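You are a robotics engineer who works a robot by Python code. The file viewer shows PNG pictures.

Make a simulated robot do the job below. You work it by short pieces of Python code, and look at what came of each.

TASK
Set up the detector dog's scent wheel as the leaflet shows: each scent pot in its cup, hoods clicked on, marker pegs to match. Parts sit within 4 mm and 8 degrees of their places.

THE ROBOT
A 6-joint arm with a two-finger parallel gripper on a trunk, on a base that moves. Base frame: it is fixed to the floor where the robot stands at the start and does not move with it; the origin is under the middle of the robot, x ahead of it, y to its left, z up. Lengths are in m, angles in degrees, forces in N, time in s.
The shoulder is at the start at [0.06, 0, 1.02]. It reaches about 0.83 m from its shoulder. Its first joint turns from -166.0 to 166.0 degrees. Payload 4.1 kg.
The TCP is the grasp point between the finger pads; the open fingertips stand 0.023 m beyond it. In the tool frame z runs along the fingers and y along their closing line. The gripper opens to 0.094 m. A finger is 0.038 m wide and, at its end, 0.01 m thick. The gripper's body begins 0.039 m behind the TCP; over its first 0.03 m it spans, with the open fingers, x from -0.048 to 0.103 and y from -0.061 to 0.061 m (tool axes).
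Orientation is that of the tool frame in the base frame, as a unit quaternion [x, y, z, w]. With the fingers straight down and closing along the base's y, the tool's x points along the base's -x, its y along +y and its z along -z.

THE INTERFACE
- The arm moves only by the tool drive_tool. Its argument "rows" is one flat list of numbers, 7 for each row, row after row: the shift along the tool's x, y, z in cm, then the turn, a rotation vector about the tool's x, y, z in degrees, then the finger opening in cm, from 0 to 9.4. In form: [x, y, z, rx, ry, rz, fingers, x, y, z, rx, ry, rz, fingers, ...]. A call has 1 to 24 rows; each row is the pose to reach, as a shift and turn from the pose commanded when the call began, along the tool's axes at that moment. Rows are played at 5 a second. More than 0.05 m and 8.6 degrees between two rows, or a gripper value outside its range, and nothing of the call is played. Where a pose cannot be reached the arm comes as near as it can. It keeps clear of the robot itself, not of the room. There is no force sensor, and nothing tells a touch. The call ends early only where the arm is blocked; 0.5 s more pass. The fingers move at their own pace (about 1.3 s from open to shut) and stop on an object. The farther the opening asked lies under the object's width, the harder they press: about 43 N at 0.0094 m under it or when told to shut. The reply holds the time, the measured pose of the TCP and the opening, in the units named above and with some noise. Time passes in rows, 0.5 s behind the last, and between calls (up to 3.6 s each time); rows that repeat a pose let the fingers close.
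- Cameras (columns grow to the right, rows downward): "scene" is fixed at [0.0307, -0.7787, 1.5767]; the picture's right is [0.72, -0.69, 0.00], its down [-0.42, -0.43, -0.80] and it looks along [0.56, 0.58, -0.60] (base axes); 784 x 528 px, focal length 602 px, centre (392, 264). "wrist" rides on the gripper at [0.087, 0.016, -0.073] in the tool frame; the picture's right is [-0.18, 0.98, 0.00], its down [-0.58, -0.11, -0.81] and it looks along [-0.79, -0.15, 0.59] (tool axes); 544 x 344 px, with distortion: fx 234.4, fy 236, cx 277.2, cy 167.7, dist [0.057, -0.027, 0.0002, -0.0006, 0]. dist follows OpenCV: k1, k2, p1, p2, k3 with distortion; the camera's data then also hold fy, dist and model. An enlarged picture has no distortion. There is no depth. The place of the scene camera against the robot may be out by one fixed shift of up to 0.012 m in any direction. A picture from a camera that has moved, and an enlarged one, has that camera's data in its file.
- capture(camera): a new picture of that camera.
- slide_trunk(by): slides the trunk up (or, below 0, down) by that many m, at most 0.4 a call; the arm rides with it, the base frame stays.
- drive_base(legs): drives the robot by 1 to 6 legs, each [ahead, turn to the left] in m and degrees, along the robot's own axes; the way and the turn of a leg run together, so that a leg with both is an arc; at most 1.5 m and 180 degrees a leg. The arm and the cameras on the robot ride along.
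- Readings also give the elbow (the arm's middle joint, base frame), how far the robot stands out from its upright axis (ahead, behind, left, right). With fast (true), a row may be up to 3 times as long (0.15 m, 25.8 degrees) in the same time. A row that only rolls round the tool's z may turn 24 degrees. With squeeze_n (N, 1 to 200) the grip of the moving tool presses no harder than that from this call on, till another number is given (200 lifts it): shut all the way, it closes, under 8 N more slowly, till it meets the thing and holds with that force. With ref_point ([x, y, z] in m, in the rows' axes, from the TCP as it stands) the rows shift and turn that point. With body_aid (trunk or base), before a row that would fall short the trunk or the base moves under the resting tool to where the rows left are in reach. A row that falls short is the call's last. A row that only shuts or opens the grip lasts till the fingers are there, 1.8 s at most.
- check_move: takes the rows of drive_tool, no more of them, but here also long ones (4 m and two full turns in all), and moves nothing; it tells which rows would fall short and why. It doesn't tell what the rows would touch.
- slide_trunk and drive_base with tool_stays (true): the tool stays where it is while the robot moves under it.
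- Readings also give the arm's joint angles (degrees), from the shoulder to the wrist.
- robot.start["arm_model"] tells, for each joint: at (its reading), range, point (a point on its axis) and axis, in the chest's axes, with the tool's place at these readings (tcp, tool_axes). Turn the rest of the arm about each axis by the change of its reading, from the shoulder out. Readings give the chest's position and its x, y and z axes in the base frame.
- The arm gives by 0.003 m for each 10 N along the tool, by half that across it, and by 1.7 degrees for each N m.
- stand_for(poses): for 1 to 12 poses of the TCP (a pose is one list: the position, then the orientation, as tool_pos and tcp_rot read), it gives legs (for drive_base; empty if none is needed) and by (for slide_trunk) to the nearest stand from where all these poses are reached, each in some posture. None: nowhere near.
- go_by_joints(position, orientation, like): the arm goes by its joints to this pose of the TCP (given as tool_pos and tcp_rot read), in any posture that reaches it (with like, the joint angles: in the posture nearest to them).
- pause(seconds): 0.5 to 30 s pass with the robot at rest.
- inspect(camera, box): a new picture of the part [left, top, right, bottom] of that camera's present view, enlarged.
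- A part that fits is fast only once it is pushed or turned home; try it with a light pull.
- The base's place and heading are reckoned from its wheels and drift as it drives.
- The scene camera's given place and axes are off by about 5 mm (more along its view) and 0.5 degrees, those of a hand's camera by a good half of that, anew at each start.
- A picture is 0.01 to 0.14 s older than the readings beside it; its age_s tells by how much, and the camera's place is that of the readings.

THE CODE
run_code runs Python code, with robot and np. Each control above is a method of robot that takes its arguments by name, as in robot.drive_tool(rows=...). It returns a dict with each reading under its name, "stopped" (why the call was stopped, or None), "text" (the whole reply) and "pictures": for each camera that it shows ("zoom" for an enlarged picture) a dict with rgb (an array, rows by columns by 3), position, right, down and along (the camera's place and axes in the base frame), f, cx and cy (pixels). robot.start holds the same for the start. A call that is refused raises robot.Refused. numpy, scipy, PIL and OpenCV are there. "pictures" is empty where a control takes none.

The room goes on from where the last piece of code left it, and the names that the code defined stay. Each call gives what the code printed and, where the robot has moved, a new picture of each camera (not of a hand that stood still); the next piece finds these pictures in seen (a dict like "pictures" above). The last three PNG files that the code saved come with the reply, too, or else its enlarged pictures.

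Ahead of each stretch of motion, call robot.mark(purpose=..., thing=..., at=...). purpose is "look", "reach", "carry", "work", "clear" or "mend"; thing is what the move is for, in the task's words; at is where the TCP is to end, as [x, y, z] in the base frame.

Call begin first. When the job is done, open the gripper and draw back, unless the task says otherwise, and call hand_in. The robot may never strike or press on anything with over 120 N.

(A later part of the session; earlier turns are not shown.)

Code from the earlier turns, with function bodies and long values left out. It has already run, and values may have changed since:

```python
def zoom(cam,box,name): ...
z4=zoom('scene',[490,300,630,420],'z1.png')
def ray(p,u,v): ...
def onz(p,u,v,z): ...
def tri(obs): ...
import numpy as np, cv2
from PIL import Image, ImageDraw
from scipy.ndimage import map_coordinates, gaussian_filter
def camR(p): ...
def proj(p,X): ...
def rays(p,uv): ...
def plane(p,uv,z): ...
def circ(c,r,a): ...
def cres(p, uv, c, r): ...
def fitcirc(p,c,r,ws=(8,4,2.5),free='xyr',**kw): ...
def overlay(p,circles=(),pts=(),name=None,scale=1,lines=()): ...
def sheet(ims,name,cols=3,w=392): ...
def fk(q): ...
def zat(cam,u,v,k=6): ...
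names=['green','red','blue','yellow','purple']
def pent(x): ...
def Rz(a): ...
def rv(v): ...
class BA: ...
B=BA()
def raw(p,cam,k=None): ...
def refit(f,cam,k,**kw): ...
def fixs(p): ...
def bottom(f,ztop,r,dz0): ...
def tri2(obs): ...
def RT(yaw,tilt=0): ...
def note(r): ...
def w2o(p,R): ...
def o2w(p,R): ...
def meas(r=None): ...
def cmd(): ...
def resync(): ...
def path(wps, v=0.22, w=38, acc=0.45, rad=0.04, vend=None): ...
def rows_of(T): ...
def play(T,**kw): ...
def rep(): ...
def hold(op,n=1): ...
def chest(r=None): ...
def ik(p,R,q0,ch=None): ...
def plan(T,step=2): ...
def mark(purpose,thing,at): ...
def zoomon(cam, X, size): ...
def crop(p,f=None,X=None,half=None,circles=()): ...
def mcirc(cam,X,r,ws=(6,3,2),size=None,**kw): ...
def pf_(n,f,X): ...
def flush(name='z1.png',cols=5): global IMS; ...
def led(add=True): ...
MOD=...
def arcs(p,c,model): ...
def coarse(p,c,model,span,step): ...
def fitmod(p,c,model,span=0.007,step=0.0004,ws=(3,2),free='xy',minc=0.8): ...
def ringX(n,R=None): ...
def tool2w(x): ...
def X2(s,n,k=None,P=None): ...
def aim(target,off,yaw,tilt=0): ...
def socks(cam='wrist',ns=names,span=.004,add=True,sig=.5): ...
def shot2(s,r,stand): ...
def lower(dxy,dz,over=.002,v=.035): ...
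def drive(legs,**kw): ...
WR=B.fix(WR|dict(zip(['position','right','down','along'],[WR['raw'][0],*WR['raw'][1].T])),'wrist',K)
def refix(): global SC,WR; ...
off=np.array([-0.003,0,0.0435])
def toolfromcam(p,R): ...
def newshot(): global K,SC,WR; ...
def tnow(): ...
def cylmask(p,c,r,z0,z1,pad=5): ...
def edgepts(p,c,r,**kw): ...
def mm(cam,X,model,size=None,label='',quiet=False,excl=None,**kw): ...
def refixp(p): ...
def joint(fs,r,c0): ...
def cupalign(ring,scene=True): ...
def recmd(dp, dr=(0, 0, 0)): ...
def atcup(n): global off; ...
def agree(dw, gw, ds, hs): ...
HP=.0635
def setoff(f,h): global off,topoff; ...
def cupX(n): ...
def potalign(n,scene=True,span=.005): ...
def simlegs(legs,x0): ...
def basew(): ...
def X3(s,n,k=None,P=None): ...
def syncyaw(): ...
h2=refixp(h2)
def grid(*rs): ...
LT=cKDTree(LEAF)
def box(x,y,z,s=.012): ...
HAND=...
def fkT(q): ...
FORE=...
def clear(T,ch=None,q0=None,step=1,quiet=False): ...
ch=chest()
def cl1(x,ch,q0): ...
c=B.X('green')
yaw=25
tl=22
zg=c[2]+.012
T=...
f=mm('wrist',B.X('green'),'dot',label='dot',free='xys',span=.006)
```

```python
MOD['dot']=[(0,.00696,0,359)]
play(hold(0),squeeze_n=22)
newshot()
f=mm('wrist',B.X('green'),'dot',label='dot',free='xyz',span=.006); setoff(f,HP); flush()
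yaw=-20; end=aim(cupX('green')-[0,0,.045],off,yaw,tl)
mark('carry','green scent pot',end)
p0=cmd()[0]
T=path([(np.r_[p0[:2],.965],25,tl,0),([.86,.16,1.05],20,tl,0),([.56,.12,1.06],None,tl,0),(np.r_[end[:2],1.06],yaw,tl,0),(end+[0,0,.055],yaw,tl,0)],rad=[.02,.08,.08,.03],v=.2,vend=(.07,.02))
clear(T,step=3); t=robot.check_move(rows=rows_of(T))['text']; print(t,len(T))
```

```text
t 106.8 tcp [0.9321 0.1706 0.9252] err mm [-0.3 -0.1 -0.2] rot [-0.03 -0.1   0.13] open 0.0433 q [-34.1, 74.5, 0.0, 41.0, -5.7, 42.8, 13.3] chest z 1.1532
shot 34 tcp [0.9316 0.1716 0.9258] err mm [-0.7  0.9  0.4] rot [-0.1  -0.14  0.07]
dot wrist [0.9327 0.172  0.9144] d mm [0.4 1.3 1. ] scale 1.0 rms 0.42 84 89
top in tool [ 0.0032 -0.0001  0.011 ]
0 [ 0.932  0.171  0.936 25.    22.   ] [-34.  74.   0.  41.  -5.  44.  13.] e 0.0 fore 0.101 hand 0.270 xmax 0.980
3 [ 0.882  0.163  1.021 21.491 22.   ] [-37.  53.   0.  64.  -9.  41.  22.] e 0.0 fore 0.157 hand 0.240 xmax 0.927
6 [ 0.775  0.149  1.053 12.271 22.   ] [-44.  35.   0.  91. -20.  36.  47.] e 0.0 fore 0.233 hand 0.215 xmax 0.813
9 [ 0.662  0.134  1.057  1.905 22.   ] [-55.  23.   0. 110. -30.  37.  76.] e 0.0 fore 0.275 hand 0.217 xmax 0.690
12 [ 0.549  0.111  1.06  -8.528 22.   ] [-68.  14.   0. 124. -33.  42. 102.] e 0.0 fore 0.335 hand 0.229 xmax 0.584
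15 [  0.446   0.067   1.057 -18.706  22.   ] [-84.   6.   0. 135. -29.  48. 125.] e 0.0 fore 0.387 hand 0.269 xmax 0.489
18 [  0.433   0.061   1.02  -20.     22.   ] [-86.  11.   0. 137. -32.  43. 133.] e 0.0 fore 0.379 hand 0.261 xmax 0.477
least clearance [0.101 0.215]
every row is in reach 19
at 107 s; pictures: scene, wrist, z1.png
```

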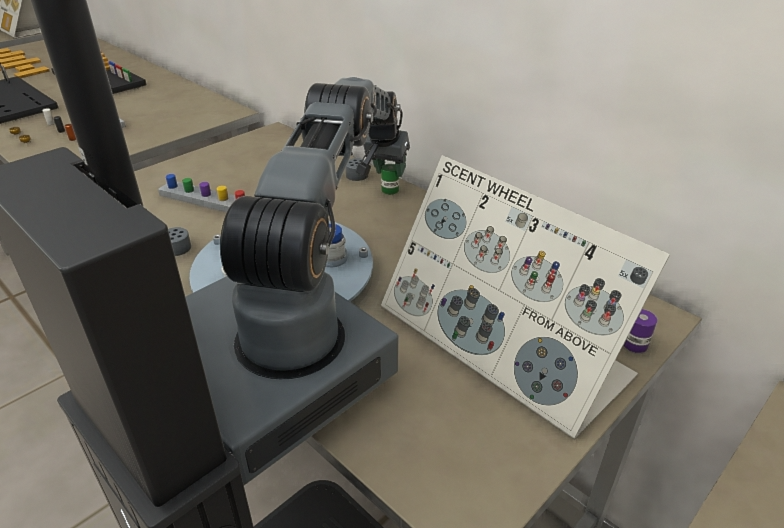

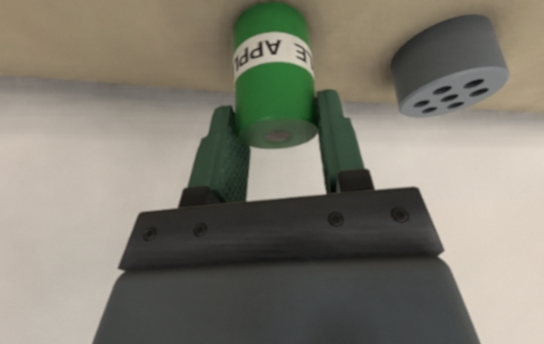

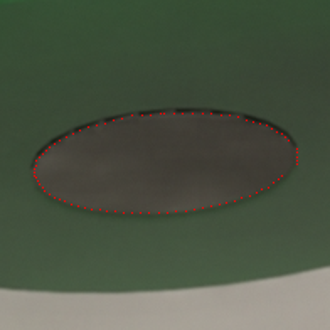

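```python
for dz in (-.030,-.046):
    g=mm('wrist',f['c']+[0,0,dz],[(0,.0221,-65,65)],label='band',free='z',span=0,ws=(25,10,4,2),size=.035); print(g['c'][2]-f['c'][2])
g=mm('wrist',f['c']-[0,0,HP-.0012],[(0,.022,-60,60)],free='xy',label='foot',span=.003)
flush('z2.png')
play(T)
newshot()
```

```text
band wrist [0.9327 0.172  0.8857] d mm [0.  0.  1.3] scale 1.0 rms 0.52 29 32
-0.028710952315234017
band wrist [0.9327 0.172  0.8693] d mm [0. 0. 1.] scale 1.0 rms 0.55 29 32
-0.04502226359198669
foot wrist [0.9313 0.171  0.8521] d mm [-1.4 -1.   0. ] scale 1.0 rms 0.45 22 29
t 111.1 tcp [0.4315 0.0603 1.0193] err mm [-1.8 -0.4 -0.9] rot [0.05 0.1  0.02] open 0.0433 q [-86.1, 11.1, 0.0, 137.5, -31.7, 42.6, 132.7] chest z 1.1532
shot 35 tcp [0.4323 0.0609 1.019 ] err mm [-1.   0.2 -1.1] rot [0.17 0.17 0.18]
at 111 s; pictures: scene, wrist, z2.png
```

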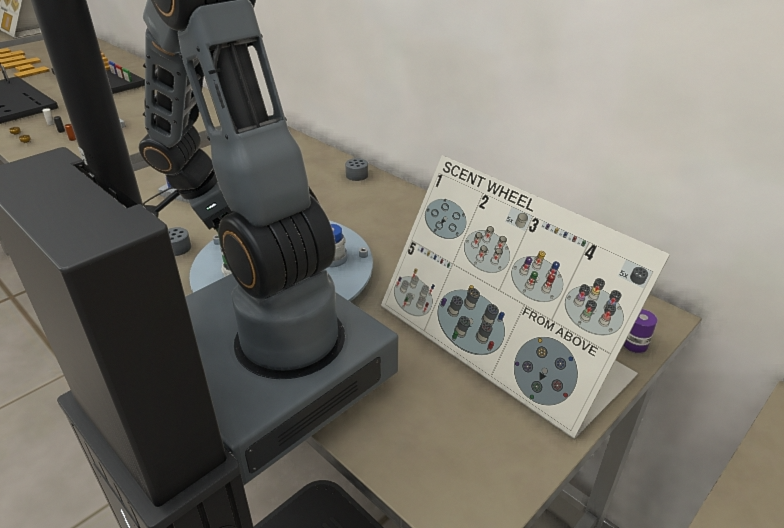

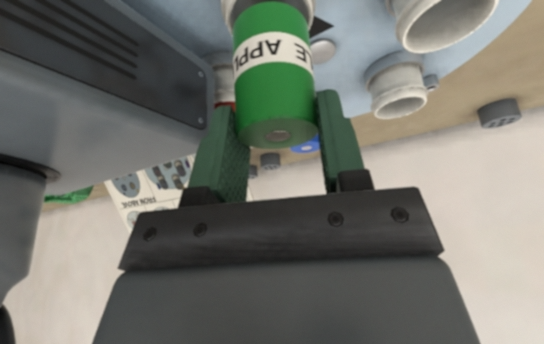

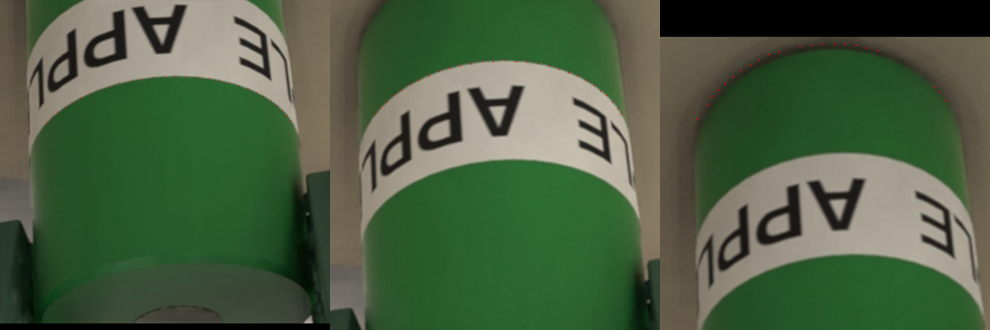

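```python
f=mm('wrist',cupX('yellow'),'cup',label='Ycup',free='xys',span=.006); B.seef(f,'cupin_yellow',1.5)
f=mm('wrist',cupX('purple'),'cup',label='Pcup',free='xys',span=.006); 
if f['n']>45 and f['rms']<.6: B.seef(f,'cupin_purple',2.5)
f=mm('wrist',B.X('hoodB'),'hole',label='hoodB',free='xys',span=.006,step=.0003)
led()
B.solve(); refix(); B.show('stand3','shot%d'%K)
Xt=tool2w(topoff)[0]
f=mm('wrist',Xt,'dot',free='xyz',label='dot',span=.004)
b=mm('wrist',Xt-[0,0,.045],[(0,.0221,-65,65)],free='xy',label='band',span=.003,size=.035)
g=mm('wrist',Xt-[0,0,HP-.0012],[(0,.022,-60,60)],free='xy',label='foot',span=.003)
fr=mm('wrist',cupX('green'),[(0,.0234,-120,120),(0,.0250,-120,120)],label='cup',span=.003,excl=(g['c'],.0226,g['c'][2],g['c'][2]+.062))
print('map says',((cupX('green')-g['c'])*1e3).round(1),'rim says',((fr['c']-g['c'])*1e3).round(1))
flush()
```

```text
Ycup wrist [0.6093 0.1224 0.9353] d mm [-0.8 -0.1  0. ] scale 1.0093 rms 0.23 77 79
Pcup wrist [0.4986 0.1554 0.9353] d mm [-1.   0.1  0. ] scale 1.0108 rms 0.26 57 59
hoodB wrist [0.9252 0.2903 0.8853] d mm [-0.3  0.6  0. ] scale 0.9989 rms 0.15 89 89
led off px [ 2.4 -3.1] area 41
rms 0.19 bad []
stand3 [-0.0064  0.0037  0.0012] +- [0.0011 0.0011 0.0033]
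shot35 [ 0.0002 -0.      0.0003 -0.0006  0.0009 -0.0002] +- [0.0008 0.0008 0.0005 0.0018 0.0015 0.0019]
dot wrist [0.4349 0.0602 1.0074] d mm [ 0.8 -0.6 -0.5] scale 1.0 rms 0.45 87 89
band wrist [0.4339 0.0609 0.9629] d mm [-0.3  0.1  0. ] scale 1.0 rms 0.54 27 32
foot wrist [0.4332 0.0612 0.9456] d mm [-0.9  0.4  0. ] scale 1.0 rms 0.43 30 30
cup wrist [0.4333 0.0627 0.9352] d mm [-1.   2.2  0. ] scale 1.0 rms 0.6 21 30
map says [  1.1  -0.8 -10.4] rim says [  0.1   1.4 -10.4]
at 111 s; pictures: z1.png
```

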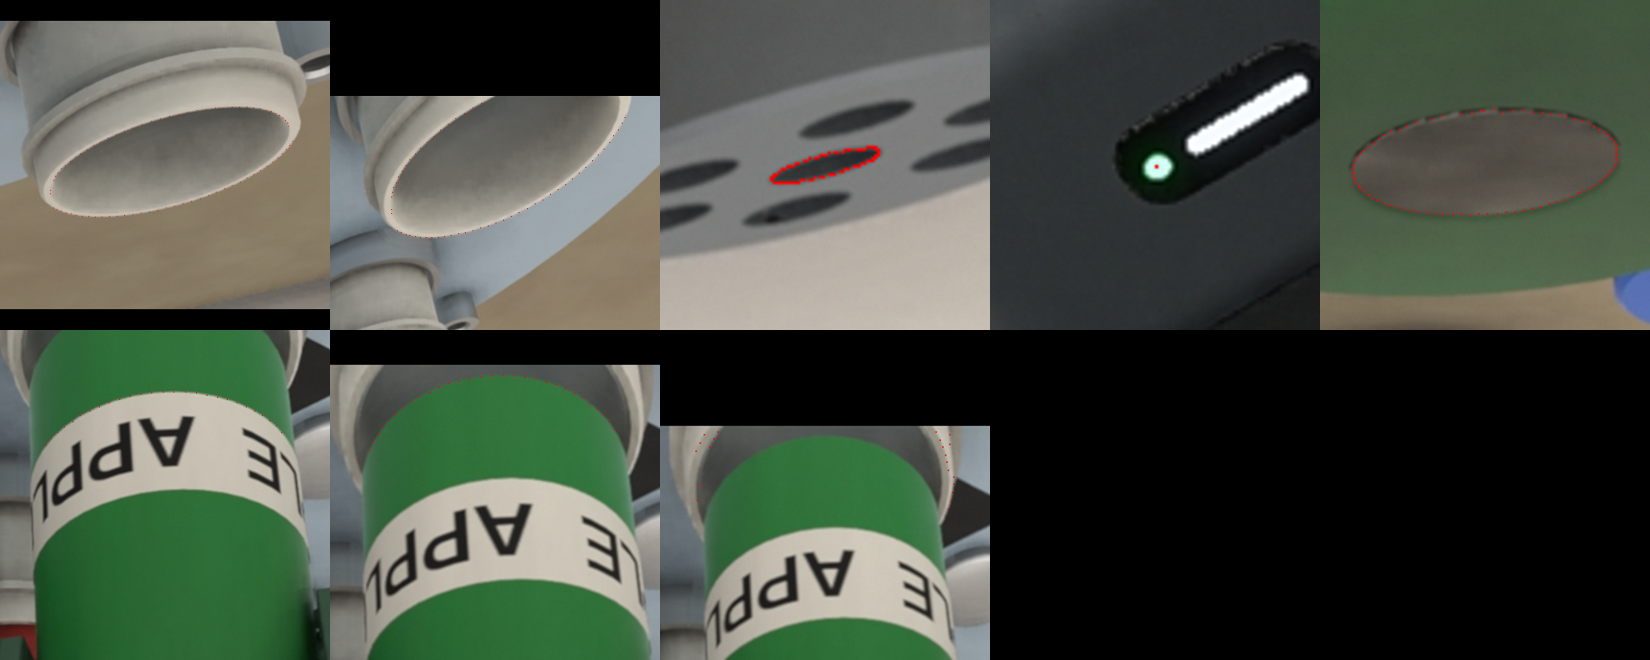

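```python
lower([.0008,0],-.0104+.0012-.045,over=.001,v=.05)
newshot()
Xt=tool2w(topoff)[0]; f=mm('wrist',Xt,'dot',free='xyz',label='dot',span=.004); flush()
```

```text
t 112.8 tcp [0.4351 0.0629 0.9645] err mm [ 0.4  1.9 -0.5] rot [0.04 0.22 0.12] open 0.0433 q [-85.9, 21.4, 0.0, 137.5, -39.4, 34.2, 142.2] chest z 1.1532
shot 36 tcp [0.4337 0.0622 0.9645] err mm [-0.9  1.2 -0.5] rot [0.07 0.02 0.1 ]
dot wrist [0.435  0.0616 0.9528] d mm [ 0.3 -0.2 -0.2] scale 1.0 rms 0.48 81 89
at 113 s; pictures: scene, wrist, z1.png
```

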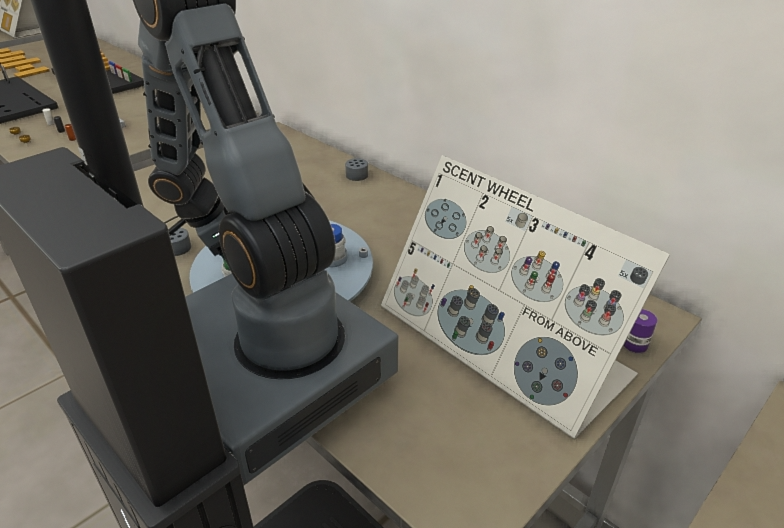

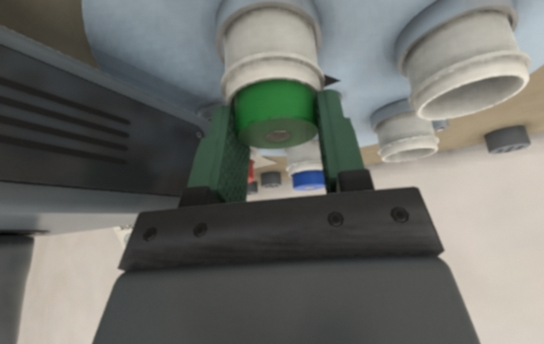

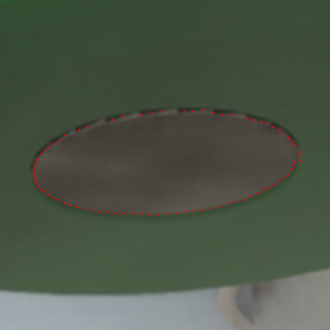

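```python
p0=cmd()[0]
mark('clear','green scent pot',p0+[0,0,.05]); play(hold(6.6))
c=B.X('yellow'); yaw=-80; tl=0; zg=c[2]+.0095
T=path([(np.r_[p0[:2],1.035],-20,22,6.6),([.62,.07,1.04],-35,10,6.6),([.875,.0,1.04],-70,0,6.6),(np.r_[c[0]+.005,c[1],1.03],yaw,0,6.6),(np.r_[c[:2],.975],yaw,tl,6.6)],rad=[.03,.1,.12,.05])
q=clear(T,step=3); print(len(T))
T2=np.array([np.r_[c[:2],z,yaw,tl,6.6] for z in (.95,zg)]); clear(T2,q0=q)
```

```text
t 113.8 tcp [0.4352 0.0628 0.9644] err mm [ 0.5  1.8 -0.6] rot [0.04 0.22 0.12] open 0.0661 q [-85.9, 21.4, 0.0, 137.5, -39.5, 34.1, 142.2] chest z 1.1532
0 [  0.435   0.061   0.976 -20.     22.   ] [-86.  19.   0. 138. -38.  36. 140.] e 0.0 fore 0.363 hand 0.242 xmax 0.478
3 [  0.498   0.064   1.037 -25.115  17.908] [-72.  10.   0. 133. -27.  42. 119.] e 0.0 fore 0.326 hand 0.227 xmax 0.544
6 [  0.625   0.062   1.039 -36.864  10.354] [-50.  18.   0. 119. -15.  43.  99.] e 0.0 fore 0.223 hand 0.162 xmax 0.679
9 [  0.749   0.035   1.04  -52.702   4.942] [-34.  30.   0. 100.  -6.  50.  91.] e 0.0 fore 0.151 hand 0.113 xmax 0.812
12 [  0.853  -0.033   1.039 -68.144   0.85 ] [-20.  40.   0.  83.  -1.  57.  89.] e 0.0 fore 0.123 hand 0.077 xmax 0.920
15 [  0.873  -0.156   1.035 -74.526   0.   ] [-6. 39.  0. 86.  0. 55. 81.] e 0.0 fore 0.111 hand 0.052 xmax 0.939
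18 [  0.871  -0.283   1.032 -78.209   0.   ] [ 8. 39.  0. 86.  0. 55. 71.] e 0.0 fore 0.105 hand 0.051 xmax 0.937
21 [  0.866  -0.345   0.983 -80.      0.   ] [15. 45.  0. 85.  0. 50. 66.] e 0.0 fore 0.066 hand 0.058 xmax 0.931
22 [  0.866  -0.345   0.975 -80.      0.   ] [15. 46.  0. 86.  0. 49. 66.] e 0.0 fore 0.061 hand 0.062 xmax 0.931
least clearance [0.061 0.049]
23
0 [  0.866  -0.345   0.95  -80.      0.   ] [15. 48.  0. 85.  0. 46. 66.] e 0.0 fore 0.047 hand 0.073 xmax 0.931
1 [  0.866  -0.345   0.923 -80.      0.   ] [15. 52.  0. 85.  0. 44. 66.] e 0.0 fore 0.031 hand 0.077 xmax 0.931
least clearance [0.031 0.073]
at 114 s; pictures: scene, wrist
```

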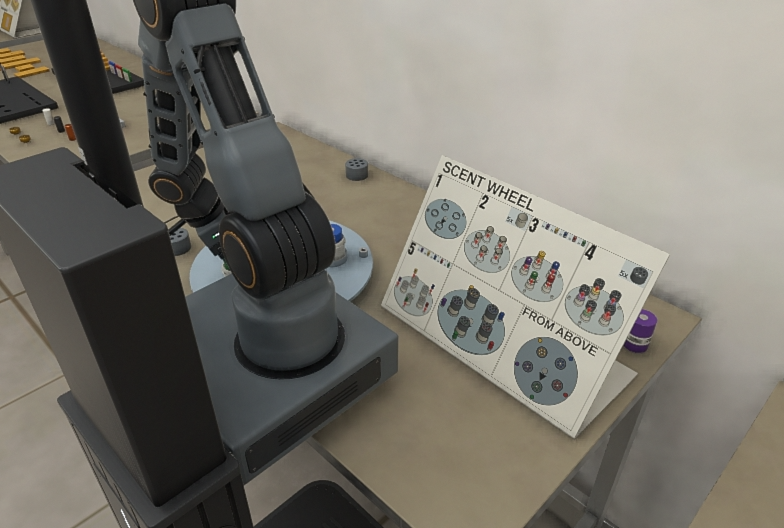

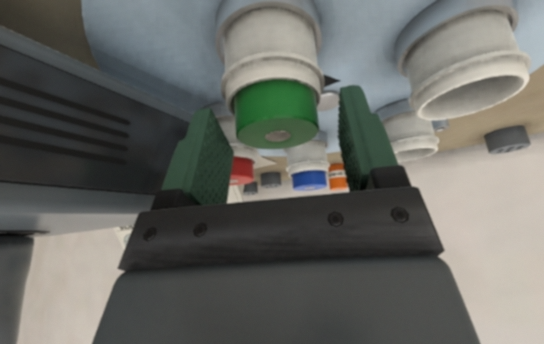

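```python
mark('reach','yellow scent pot',np.r_[c[:2],zg])
t=robot.check_move(rows=rows_of(T))['text']; assert t.startswith('every'),t
play(T)
newshot()
f=mm('wrist',B.X('yellow'),'dot',label='yellow',free='xys',span=.008)
if f['n']>70: B.seef(f,'yellow',.7)
g=mm('wrist',B.X('hoodE'),'hole',label='hoodE',free='xys',span=.005)
if g and g['n']>70: B.seef(g,'hoodE',.7)
led(); flush()
B.solve(); refix(); B.show('stand3','yellow','hoodE','shot%d'%K)
pz=zoomon('scene',[.76,-.33,1.13],.13); overlay(pz,name='z2.png',lines=[[[.755,-.137,1.115],[.755,-.557,1.115]]])
```

```text
t 118.8 tcp [ 0.8662 -0.344   0.9743] err mm [ 0.6  1.3 -0.7] rot [-0.06 -0.25  0.3 ] open 0.0661 q [14.9, 45.3, 0.0, 85.9, 0.0, 48.6, 65.8] chest z 1.1532
shot 37 tcp [ 0.8656 -0.3437  0.9741] err mm [-0.   1.6 -0.9] rot [-0.15 -0.19  0.26]
yellow wrist [ 0.8647 -0.3453  0.9133] d mm [-0.9 -0.   0. ] scale 0.9966 rms 0.31 87 89
hoodE wrist [ 0.9493 -0.3354  0.8852] d mm [-1.   0.2  0. ] scale 1.0361 rms 0.22 89 89
no led
rms 0.19 bad []
stand3 [-0.0063  0.0035  0.002 ] +- [0.001  0.001  0.0027]
yellow [ 0.8654 -0.3452] +- [0.0009 0.0012]
hoodE [ 0.95   -0.3352] +- [0.0011 0.0013]
shot37 [ 0.0002 -0.      0.     -0.     -0.0001  0.    ] +- [0.0008 0.0008 0.0008 0.002  0.002  0.002 ]
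at 119 s; pictures: scene, wrist, z1.png, z2.png
```

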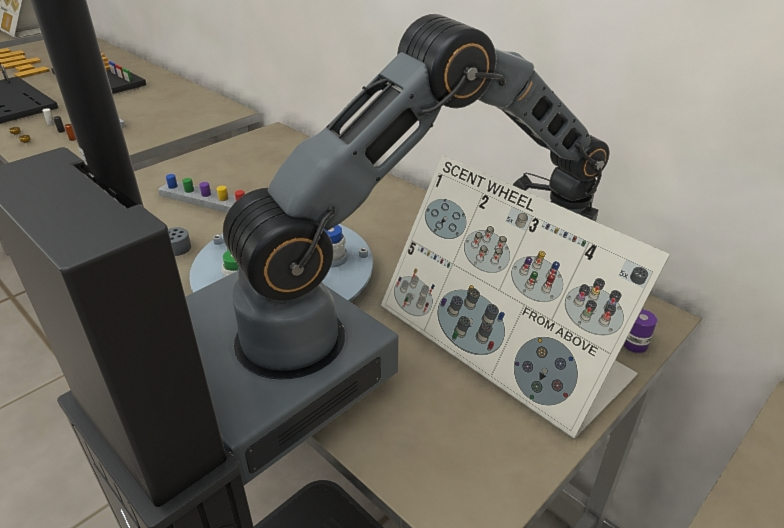

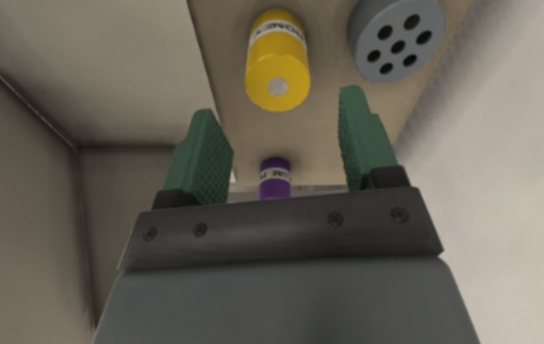

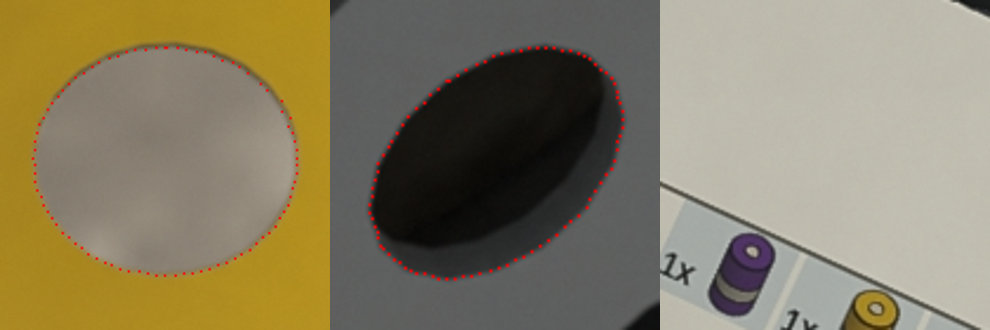

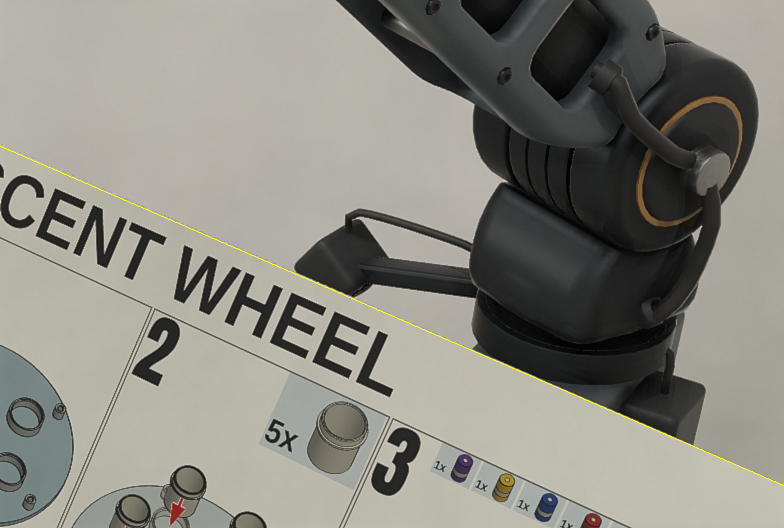

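```python
c=B.X('yellow')
play(path([(np.r_[c[0],c[1]-.001,zg+.0005],yaw,0,6.6)],v=.09))
play(hold(0),squeeze_n=20)
newshot()
f=mm('wrist',B.X('yellow'),'dot',label='dot',free='xyz',span=.006); setoff(f,HP); flush()
yw2=-35; end=aim(cupX('yellow')-[0,0,.045],off,yw2,0)
mark('carry','yellow scent pot',end)
p0=cmd()[0]
T=path([(np.r_[p0[:2],1.035],yaw,0,0),([.875,.01,1.045],-70,0,0),(np.r_[end[:2],1.055],yw2,0,0),(end+[0,0,.055],yw2,0,0)],rad=[.06,.13,.04],v=.2,vend=(.07,.02))
clear(T,step=4); t=robot.check_move(rows=rows_of(T))['text']; print(t,len(T))
```

```text
t 120.2 tcp [ 0.8644 -0.3457  0.9235] err mm [-1.   0.5  0.2] rot [-0.06 -0.25  0.34] open 0.0661 q [15.0, 51.3, 0.0, 85.3, 0.0, 43.2, 65.7] chest z 1.1532
t 122.2 tcp [ 0.8648 -0.3458  0.9236] err mm [-0.6  0.4  0.3] rot [ 0.03 -0.32 -0.23] open 0.0429 q [15.0, 51.3, 0.0, 85.3, 0.0, 43.1, 66.2] chest z 1.1532
shot 38 tcp [ 0.8651 -0.346   0.9219] err mm [-0.4  0.2 -1.4] rot [-0.01 -0.37 -0.29]
dot wrist [ 0.8652 -0.3447  0.9137] d mm [-0.2  0.5  0.4] scale 1.0 rms 0.54 85 89
top in tool [0.0013 0.0003 0.0082]
0 [  0.865  -0.346   0.934 -80.      0.   ] [15. 50.  0. 85. -0. 45. 66.] e 0.0 fore 0.037 hand 0.077 xmax 0.930
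4 [  0.867  -0.284   1.037 -78.25    0.   ] [ 8. 38.  0. 88. -0. 55. 71.] e 0.0 fore 0.107 hand 0.047 xmax 0.933
8 [  0.871  -0.131   1.041 -73.96    0.   ] [-9. 38.  0. 85. -0. 56. 84.] e 0.0 fore 0.115 hand 0.053 xmax 0.938
12 [  0.828   0.011   1.046 -64.359   0.   ] [-25.  38.   0.  84.  -0.  57.  90.] e 0.0 fore 0.138 hand 0.101 xmax 0.895
16 [  0.696   0.086   1.052 -46.285   0.   ] [-41.  27.   0. 102.  -0.  51.  88.] e 0.0 fore 0.196 hand 0.166 xmax 0.766
20 [  0.611   0.122   1.025 -35.      0.   ] [-52.  25.   0. 111.  -0.  44.  88.] e 0.0 fore 0.247 hand 0.219 xmax 0.681
21 [  0.611   0.122   1.017 -35.      0.   ] [-52.  26.   0. 111.  -0.  43.  88.] e 0.0 fore 0.245 hand 0.218 xmax 0.681
least clearance [0.037 0.046]
every row is in reach 22
at 122 s; pictures: scene, wrist, z1.png
```

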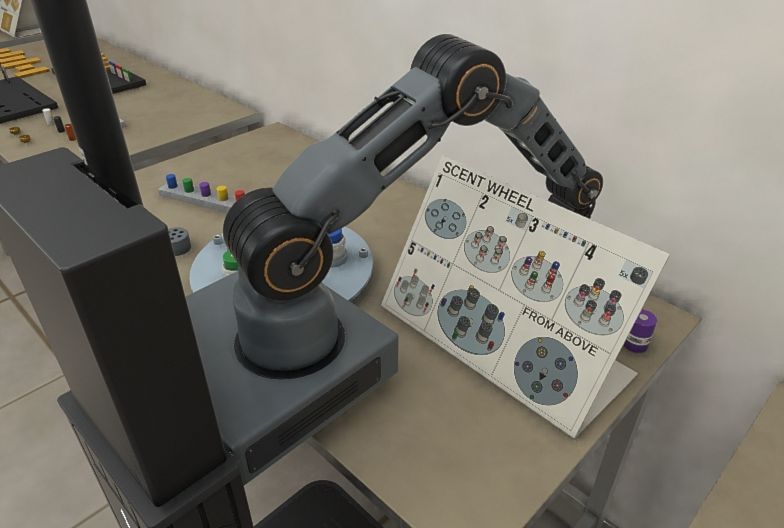

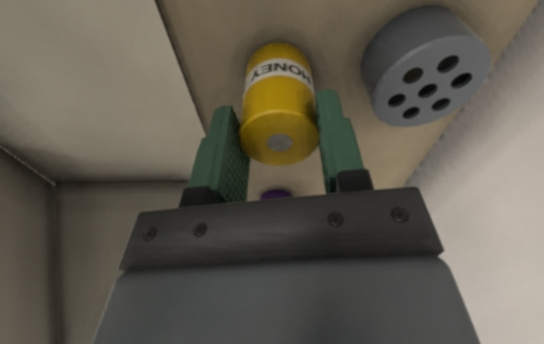

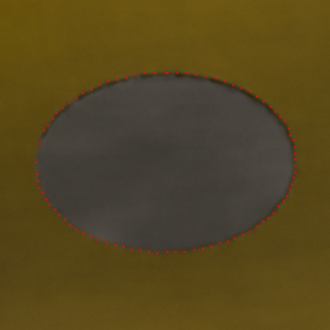

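```python
topoff[2]+=.0007; off[2]+=.0007
play(T)
d,dw=potalign('yellow',scene=False)
socks(ns=['yellow']); flush('z2.png')
```

```text
t 127.1 tcp [0.6109 0.1227 1.0158] err mm [-0.3  0.9 -1.1] rot [ 0.07 -0.14 -0.16] open 0.0429 q [-52.2, 26.2, 0.0, 111.3, -0.1, 42.3, 88.4] chest z 1.1532
shot 39 tcp [0.6093 0.1218 1.0154] err mm [-1.9  0.1 -1.5] rot [ 0.12 -0.19 -0.19]
dot wrist [0.6091 0.1222 1.0065] d mm [ 0.8 -0.4  0. ] scale 1.0 rms 0.56 80 89
foot wrist [0.6092 0.122  0.9442] d mm [ 0.2 -0.2  0. ] scale 1.0 rms 0.12 30 30
cup wrist [0.6089 0.1219 0.9352] d mm [-1.1 -0.6  0. ] scale 1.0 rms 0.38 74 75
wrist says move [-0.3 -0.1 -9. ]
yellow wrist [0.6587 0.1601 0.8992] d mm [-1.2 -0.6  0. ] scale 0.9976 rms 0.14 89 89
at 127 s; pictures: scene, wrist, z1.png, z2.png
```

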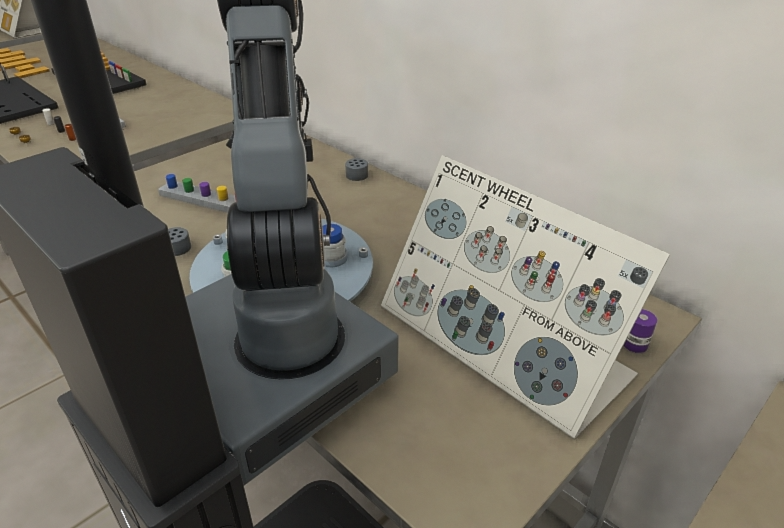

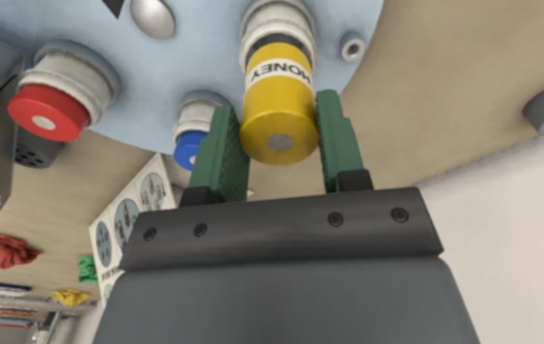

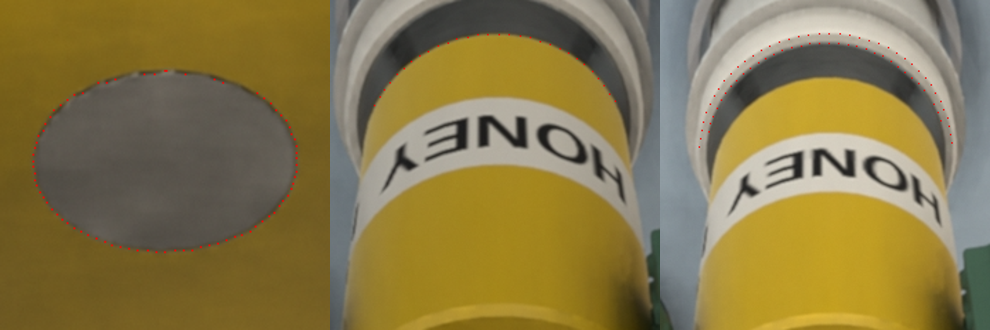

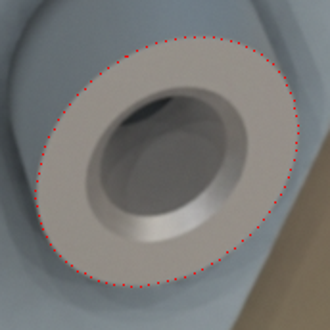

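```python
p=zoomon('wrist',B.X('hoodC'),.06); overlay(p,circles=[(B.X('hoodC'),.028),(B.X('hoodC')-[0,0,.0355],.029)],name='z2.png')
lower(d,d[2]+.0012-.045,over=.0015,v=.06)
newshot()
Xt=tool2w(topoff)[0]; f=mm('wrist',Xt,'dot',free='xyz',label='dot',span=.004); flush()
c=B.X('purple')
for yw in (-90,-105,-120):
    for tl_ in (8,12,16): 
        q,e,a,b,xm=cl1(np.r_[c[:2],.9245,yw,tl_],chest(),[28,60,0,65,-10,55,90]); 
        q2,e2,*_=cl1(np.r_[cupX('purple')[:2],.965,yw+70,tl_],chest(),[-70,35,0,110,-10,35,100])
        print(yw,tl_,round(a,3),round(b,3),q.round(0),q2.round(0))
```

```text
t 128.7 tcp [0.6097 0.1225 0.9626] err mm [-1.2  0.8 -0.1] rot [ 0.07 -0.14 -0.16] open 0.0429 q [-52.3, 33.1, 0.0, 111.8, -0.1, 34.9, 88.5] chest z 1.1533
shot 40 tcp [0.6102 0.1221 0.9628] err mm [-0.7  0.5  0.2] rot [ 0.16 -0.2  -0.15]
dot wrist [0.6097 0.1229 0.9544] d mm [0.5 0.  0.4] scale 1.0 rms 0.59 86 89
-90 8 0.02 0.03 [30. 60.  0. 68. -9. 49. 67.] [-71.  30.   0. 117. -14.  34. 105.]
-90 12 0.022 0.029 [ 29.  59.   0.  70. -15.  46.  72.] [-73.  31.   0. 117. -21.  35. 112.]
-90 16 0.022 0.027 [ 28.  59.   0.  72. -21.  44.  78.] [-75.  31.   0. 117. -27.  37. 118.]
-105 8 0.023 0.032 [ 30.  61.   0.  66. -10.  52.  83.] [-71.  31.   0. 116. -13.  36. 118.]
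-105 12 0.026 0.033 [ 28.  61.   0.  67. -15.  51.  87.] [-73.  32.   0. 115. -18.  39. 124.]
-105 16 0.026 0.033 [ 27.  61.   0.  67. -21.  51.  92.] [-74.  33.   0. 114. -23.  42. 129.]
-120 8 0.024 0.035 [ 29.  62.   0.  63. -10.  55.  97.] [-71.  32.   0. 114. -11.  39. 131.]
-120 12 0.029 0.035 [ 28.  63.   0.  63. -15.  56. 101.] [-72.  33.   0. 113. -15.  42. 135.]
-120 16 0.029 0.034 [ 27.  63.   0.  62. -19.  57. 105.] [-74.  34.   0. 111. -19.  46. 139.]
at 129 s; pictures: scene, wrist, z2.png, z1.png
```

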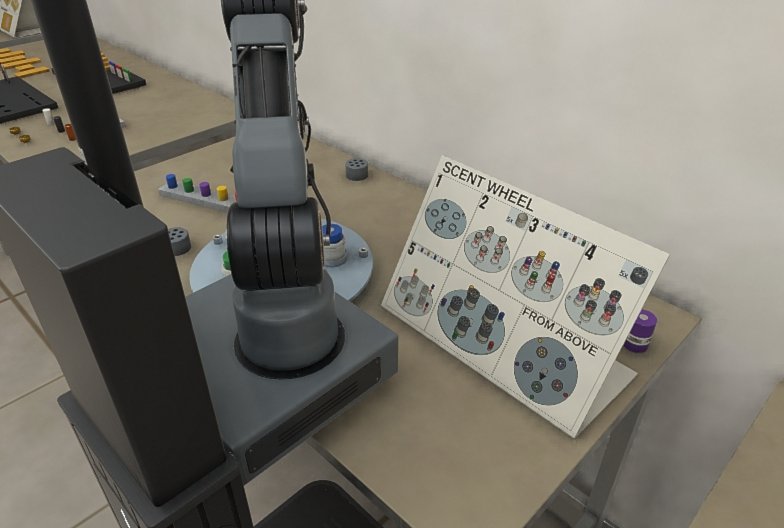

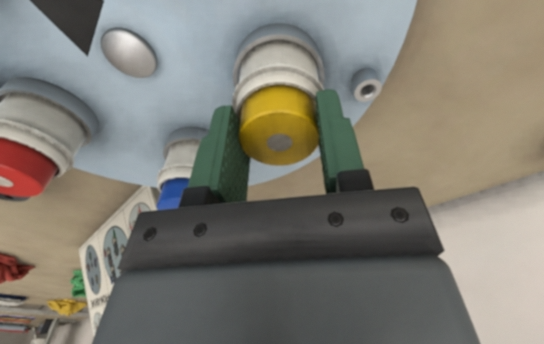

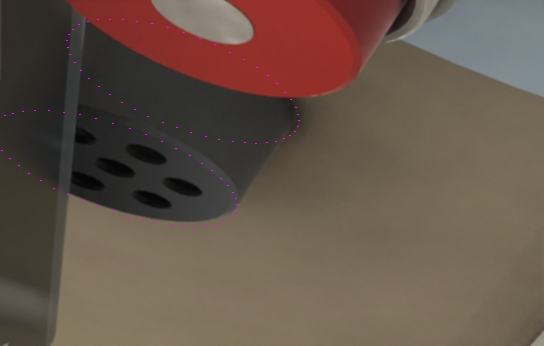

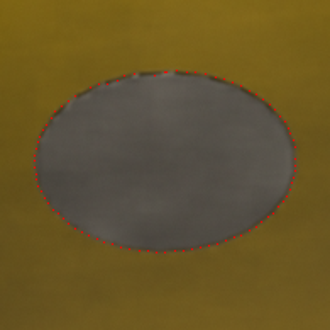

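```python
p0=cmd()[0]
mark('clear','yellow scent pot',p0+[0,0,.05]); play(hold(6.6))
c=B.X('purple'); yaw=-115; tl=12; zg=c[2]+.0115
mark('reach','purple scent pot',np.r_[c[:2],zg])
T=path([(np.r_[p0[:2],1.03],-35,0,6.6),([.88,.01,1.04],-80,0,6.6),(np.r_[c[0]+.003,c[1],1.03],yaw,tl,6.6),(np.r_[c[:2],.975],yaw,tl,6.6)],rad=[.04,.13,.05])
q=clear(T,step=3); print(len(T))
t=robot.check_move(rows=rows_of(T))['text']; assert t.startswith('every'),t
play(T)
newshot()
f=mm('wrist',B.X('purple'),'dot',label='purple',free='xys',span=.008)
if f['n']>70: B.seef(f,'purple',.7)
flush()
B.solve(); refix(); B.show('stand3','purple','shot%d'%K)
pz=zoomon('scene',[.78,-.49,1.1],.16); overlay(pz,name='z2.png')
```

```text
t 129.7 tcp [0.6098 0.1226 0.9628] err mm [-1.1  0.9  0.1] rot [ 0.07 -0.14 -0.16] open 0.0658 q [-52.3, 33.2, 0.0, 111.8, -0.1, 34.8, 88.6] chest z 1.1531
0 [  0.611   0.122   0.974 -35.      0.   ] [-52.  32.   0. 112.   0.  37.  88.] e 0.0 fore 0.234 hand 0.210 xmax 0.680
3 [  0.679   0.093   1.033 -46.413   0.   ] [-43.  28.   0. 105.   0.  47.  90.] e 0.0 fore 0.199 hand 0.175 xmax 0.750
6 [  0.798   0.04    1.037 -66.566   0.089] [-29.  37.   0.  88.  -0.  54.  97.] e 0.0 fore 0.145 hand 0.120 xmax 0.865
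9 [  0.871  -0.064   1.038 -83.948   1.728] [-16.  42.   0.  80.  -2.  58. 102.] e 0.0 fore 0.122 hand 0.072 xmax 0.935
12 [  0.874  -0.194   1.036 -93.431   4.605] [ -3.  39.   0.  86.  -5.  56. 101.] e 0.0 fore 0.107 hand 0.054 xmax 0.937
15 [   0.87    -0.324    1.034 -102.022    7.55 ] [10. 40.  0. 85. -9. 56. 98.] e 0.0 fore 0.109 hand 0.052 xmax 0.938
18 [   0.866   -0.455    1.031 -110.613   10.496] [ 23.  46.   0.  74. -12.  60.  95.] e 0.0 fore 0.106 hand 0.046 xmax 0.942
21 [   0.861   -0.521    0.984 -115.      12.   ] [ 28.  56.   0.  65. -14.  59.  95.] e 0.0 fore 0.067 hand 0.043 xmax 0.946
22 [   0.861   -0.521    0.975 -115.      12.   ] [ 28.  57.   0.  65. -14.  59.  95.] e 0.0 fore 0.061 hand 0.042 xmax 0.946
least clearance [0.061 0.042]
23
t 134.8 tcp [ 0.8617 -0.5211  0.9742] err mm [ 0.7  0.1 -0.8] rot [ 0.16 -0.2   0.18] open 0.0658 q [28.5, 56.6, 0.0, 65.2, -13.9, 58.3, 94.6] chest z 1.1532
shot 41 tcp [ 0.8615 -0.5212  0.9749] err mm [ 0.6  0.  -0.1] rot [ 0.09 -0.13  0.31]
purple wrist [ 0.8605 -0.5231  0.9133] d mm [-0.4 -1.9  0. ] scale 1.0044 rms 0.21 89 89
rms 0.19 bad []
stand3 [-0.0056  0.0042  0.0011] +- [0.0009 0.0007 0.0022]
purple [ 0.861  -0.5215] +- [0.001  0.0008]
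shot41 [ 0.      0.0006 -0.0005  0.0002 -0.     -0.    ] +- [0.0008 0.0007 0.0008 0.002  0.002  0.002 ]
at 135 s; pictures: scene, wrist, z1.png, z2.png
```

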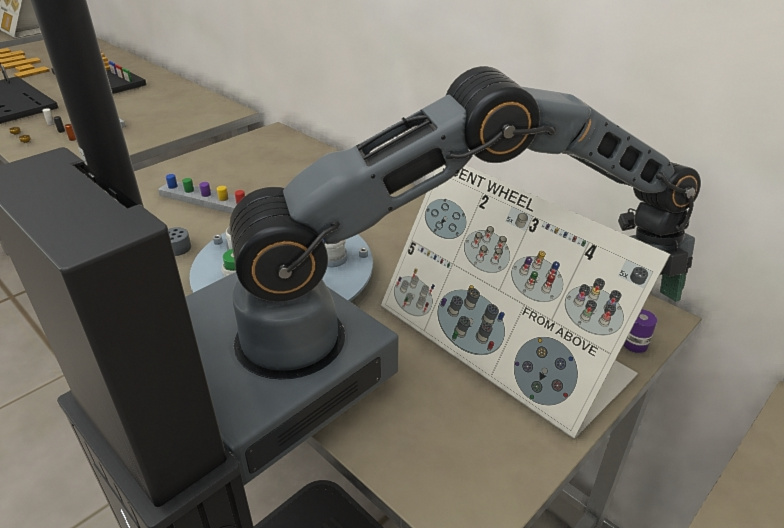

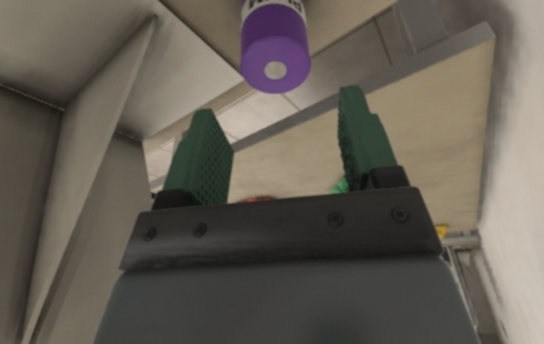

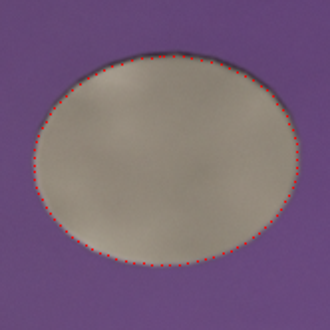

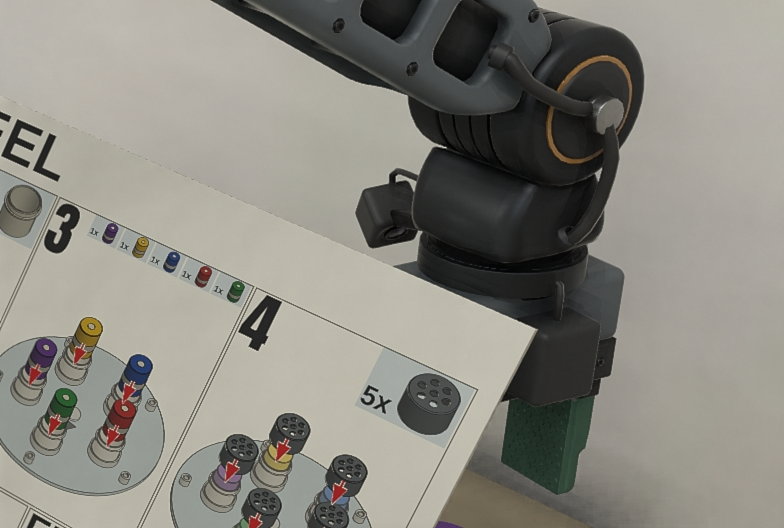

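```python
c=B.X('purple'); p0=cmd()[0]; e=tnow()[0]-p0
play(path([(np.r_[c[:2]-e[:2]*.5,zg],yaw,tl,6.6)],v=.08))
play(hold(0),squeeze_n=20)
newshot()
f=mm('wrist',B.X('purple'),'dot',label='dot',free='xyz',span=.006); setoff(f,HP); flush()
yw2=-25; end=aim(cupX('purple')-[0,0,.045],off,yw2,tl)
mark('carry','purple scent pot',end)
p0=cmd()[0]
T=path([(np.r_[p0[:2],1.04],yaw,tl,0),([.88,.03,1.05],-75,tl,0),(np.r_[end[:2],1.06],yw2,tl,0),(end+[0,0,.055],yw2,tl,0)],rad=[.06,.13,.04],v=.235,vend=(.07,.015))
clear(T,step=4); print(len(T))
```

```text
t 136.0 tcp [ 0.8611 -0.5213  0.9231] err mm [ 0.5  0.6 -1.7] rot [ 0.16 -0.2   0.13] open 0.0658 q [28.6, 62.0, 0.0, 64.3, -14.6, 53.9, 95.9] chest z 1.1532
t 138.0 tcp [ 0.8612 -0.5213  0.9228] err mm [ 0.6  0.6 -2. ] rot [ 0.16 -0.2   0.13] open 0.0434 q [28.6, 62.0, 0.0, 64.3, -14.6, 53.9, 95.9] chest z 1.1532
shot 42 tcp [ 0.8604 -0.5226  0.924 ] err mm [-0.3 -0.7 -0.8] rot [ 0.11 -0.17  0.2 ]
dot wrist [ 0.8605 -0.5225  0.9139] d mm [-0.4 -0.9  0.5] scale 1.0 rms 0.45 84 89
top in tool [0.0023 0.0001 0.0098]
0 [   0.861   -0.522    0.936 -115.      12.   ] [ 28.  61.   0.  64. -15.  55.  96.] e 0.0 fore 0.035 hand 0.036 xmax 0.945
4 [   0.863   -0.441    1.041 -109.158   12.   ] [ 21.  44.   0.  76. -14.  60.  96.] e 0.0 fore 0.111 hand 0.047 xmax 0.938
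8 [  0.87   -0.259   1.045 -95.983  12.   ] [  1.  38.   0.  87. -14.  58. 103.] e 0.0 fore 0.106 hand 0.053 xmax 0.935
12 [  0.875  -0.078   1.048 -82.701  12.   ] [-18.  42.   0.  79. -13.  63. 108.] e 0.0 fore 0.136 hand 0.072 xmax 0.938
16 [  0.777   0.063   1.053 -61.559  12.   ] [-37.  36.   0.  88. -14.  59. 107.] e 0.0 fore 0.197 hand 0.150 xmax 0.840
20 [  0.605   0.121   1.057 -38.824  12.   ] [-58.  22.   0. 110. -15.  50. 108.] e 0.0 fore 0.292 hand 0.227 xmax 0.658
24 [  0.5     0.156   1.027 -25.     12.   ] [-73.  23.   0. 116. -17.  45. 112.] e 0.0 fore 0.355 hand 0.290 xmax 0.549
25 [  0.5     0.156   1.019 -25.     12.   ] [-73.  24.   0. 116. -17.  44. 112.] e 0.0 fore 0.353 hand 0.287 xmax 0.549
least clearance [0.035 0.036]
26
at 138 s; pictures: scene, wrist, z1.png
```

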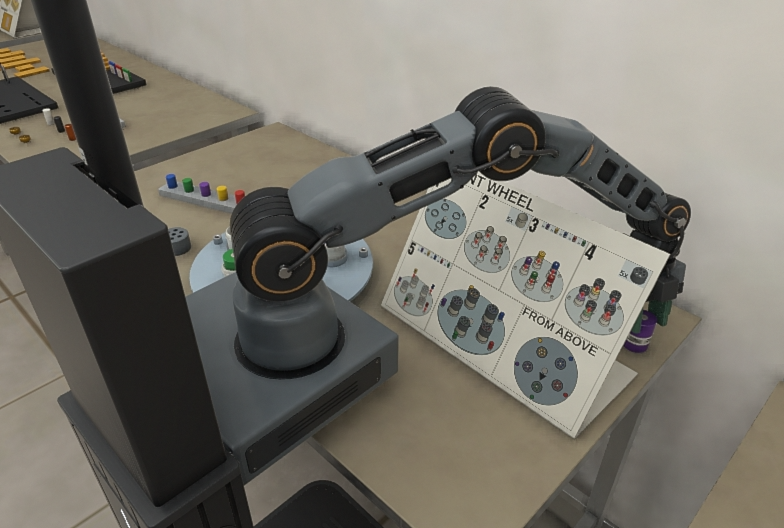

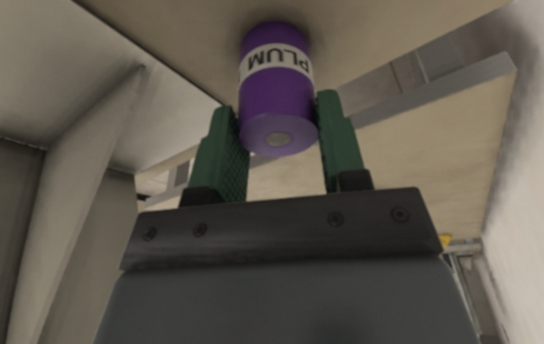

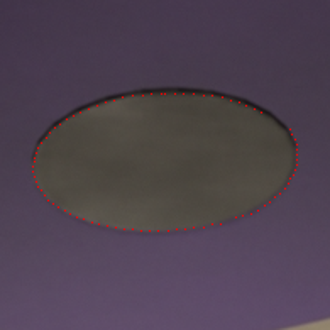

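```python
T=path([(np.r_[p0[:2],1.035],yaw,tl,0),([.875,.0,1.045],-78,tl,0),(np.r_[end[:2],1.055],yw2,tl,0),(end+[0,0,.055],yw2,tl,0)],rad=[.06,.14,.04],v=.245,acc=.55,vend=(.08,.01))
clear(T,quiet=True); print(len(T))
if len(T)<=24:
    t=robot.check_move(rows=rows_of(T))['text']; assert t.startswith('every'),t
    play(T)
    d,dw=potalign('purple',scene=False)
```

```text
least clearance [0.037 0.036]
23
t 143.1 tcp [0.4985 0.1578 1.0183] err mm [-1.2  2.3 -0.6] rot [ 0.05  0.34 -0.14] open 0.0434 q [-73.3, 23.8, 0.0, 115.6, -16.8, 43.8, 111.9] chest z 1.1532
shot 43 tcp [0.4995 0.1574 1.0177] err mm [-0.1  1.9 -1.2] rot [ 0.01  0.32 -0.18]
dot wrist [0.4992 0.1576 1.0076] d mm [-0.1  0.1  0. ] scale 1.0 rms 0.6 88 89
foot wrist [0.4991 0.1575 0.9453] d mm [-0.1 -0.1  0. ] scale 1.0 rms 0.21 30 30
cup wrist [0.5006 0.1556 0.9353] d mm [1.  0.1 0. ] scale 1.0 rms 0.4 72 73
wrist says move [  1.5  -1.9 -10. ]
at 143 s; pictures: scene, wrist, z1.png
```

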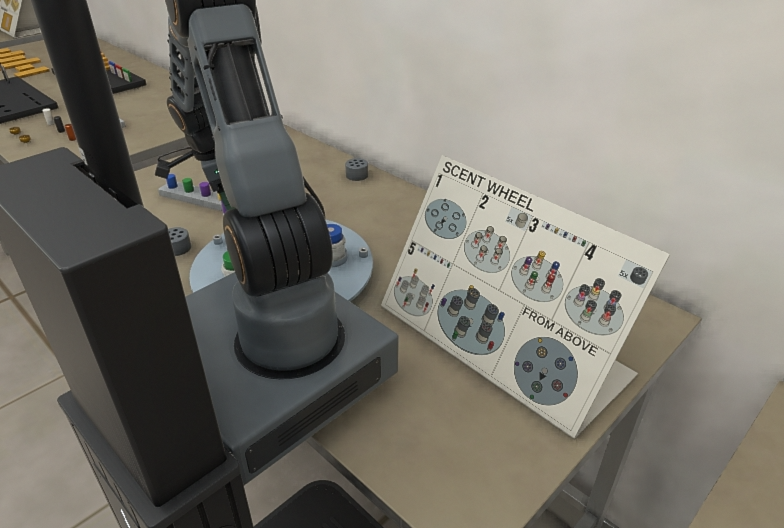

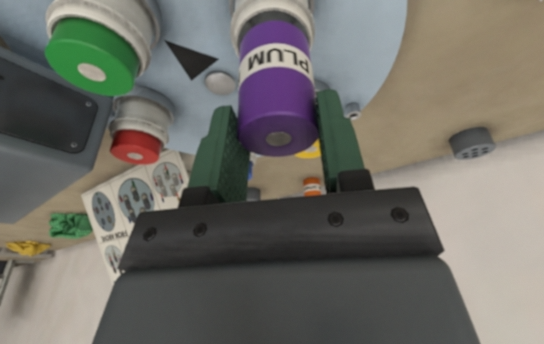

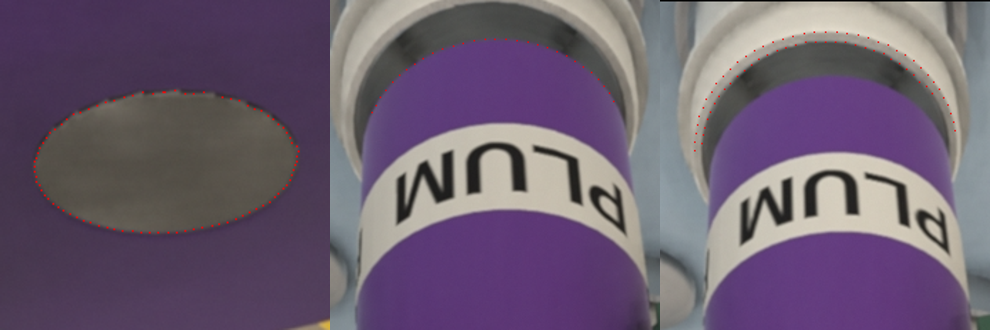

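```python
lower([.0013,-.0019],d[2]+.0012-.045,over=.0012,v=.06)
newshot()
Xt=tool2w(topoff)[0]; f=mm('wrist',Xt,'dot',free='xyz',label='dot',span=.004); flush()
L=zoom('scene',[500,332,598,410],'z2.png'); a=L['rgb']
# peg centres in the earlier enlargement -> this one
pp=dict(green=(268.5,426),red=(416.5,418),blue=(439.5,258.5),yellow=(304.5,177.5),purple=(204,281))
src=np.array([[(pp[n][0]-z4['cx'])/z4['f']*L['f']+L['cx'],(pp[n][1]-z4['cy'])/z4['f']*L['f']+L['cy']] for n in names])
ang=np.radians(180+72*np.arange(5)); sc_=2800
dst=np.c_[520-sc_*.1608*np.sin(ang),520-sc_*.1608*np.cos(ang)]   # wheel x up, y to the left
Hm,_=cv2.findHomography(src,dst); rect=cv2.warpPerspective(a,Hm,(1040,1040),flags=cv2.INTER_CUBIC); Image.fromarray(rect).save('z2.png')
for i,n in enumerate(names):
    cx_,cy_=520-sc_*.098*np.sin(ang[i]),520-sc_*.098*np.cos(ang[i]); t=np.radians(np.arange(360))
    pr=np.stack([map_coordinates(rect[...,k].astype(float),[cy_-sc_*.0165*np.cos(t),cx_-sc_*.0165*np.sin(t)],order=1) for k in range(3)],1)
    s_=pr.max(1)-pr.min(1); z=np.sum(s_*np.exp(6j*t)); print(n,round(np.degrees(np.angle(z))/6,1))
```

```text
t 144.6 tcp [0.5004 0.1545 0.9642] err mm [-0.6  0.9  0.3] rot [ 0.05  0.34 -0.14] open 0.0434 q [-73.0, 31.0, 0.0, 116.5, -19.9, 36.1, 115.6] chest z 1.1532
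shot 44 tcp [0.5004 0.155  0.9647] err mm [-0.6  1.4  0.8] rot [ 0.15  0.22 -0.1 ]
dot wrist [0.5003 0.155  0.9544] d mm [ 0.1 -0.1 -0.2] scale 1.0 rms 0.56 85 89
green -30.0
red 29.9
blue 29.9
yellow 29.9
purple -30.0
at 145 s; pictures: scene, wrist, z1.png, z2.png
```

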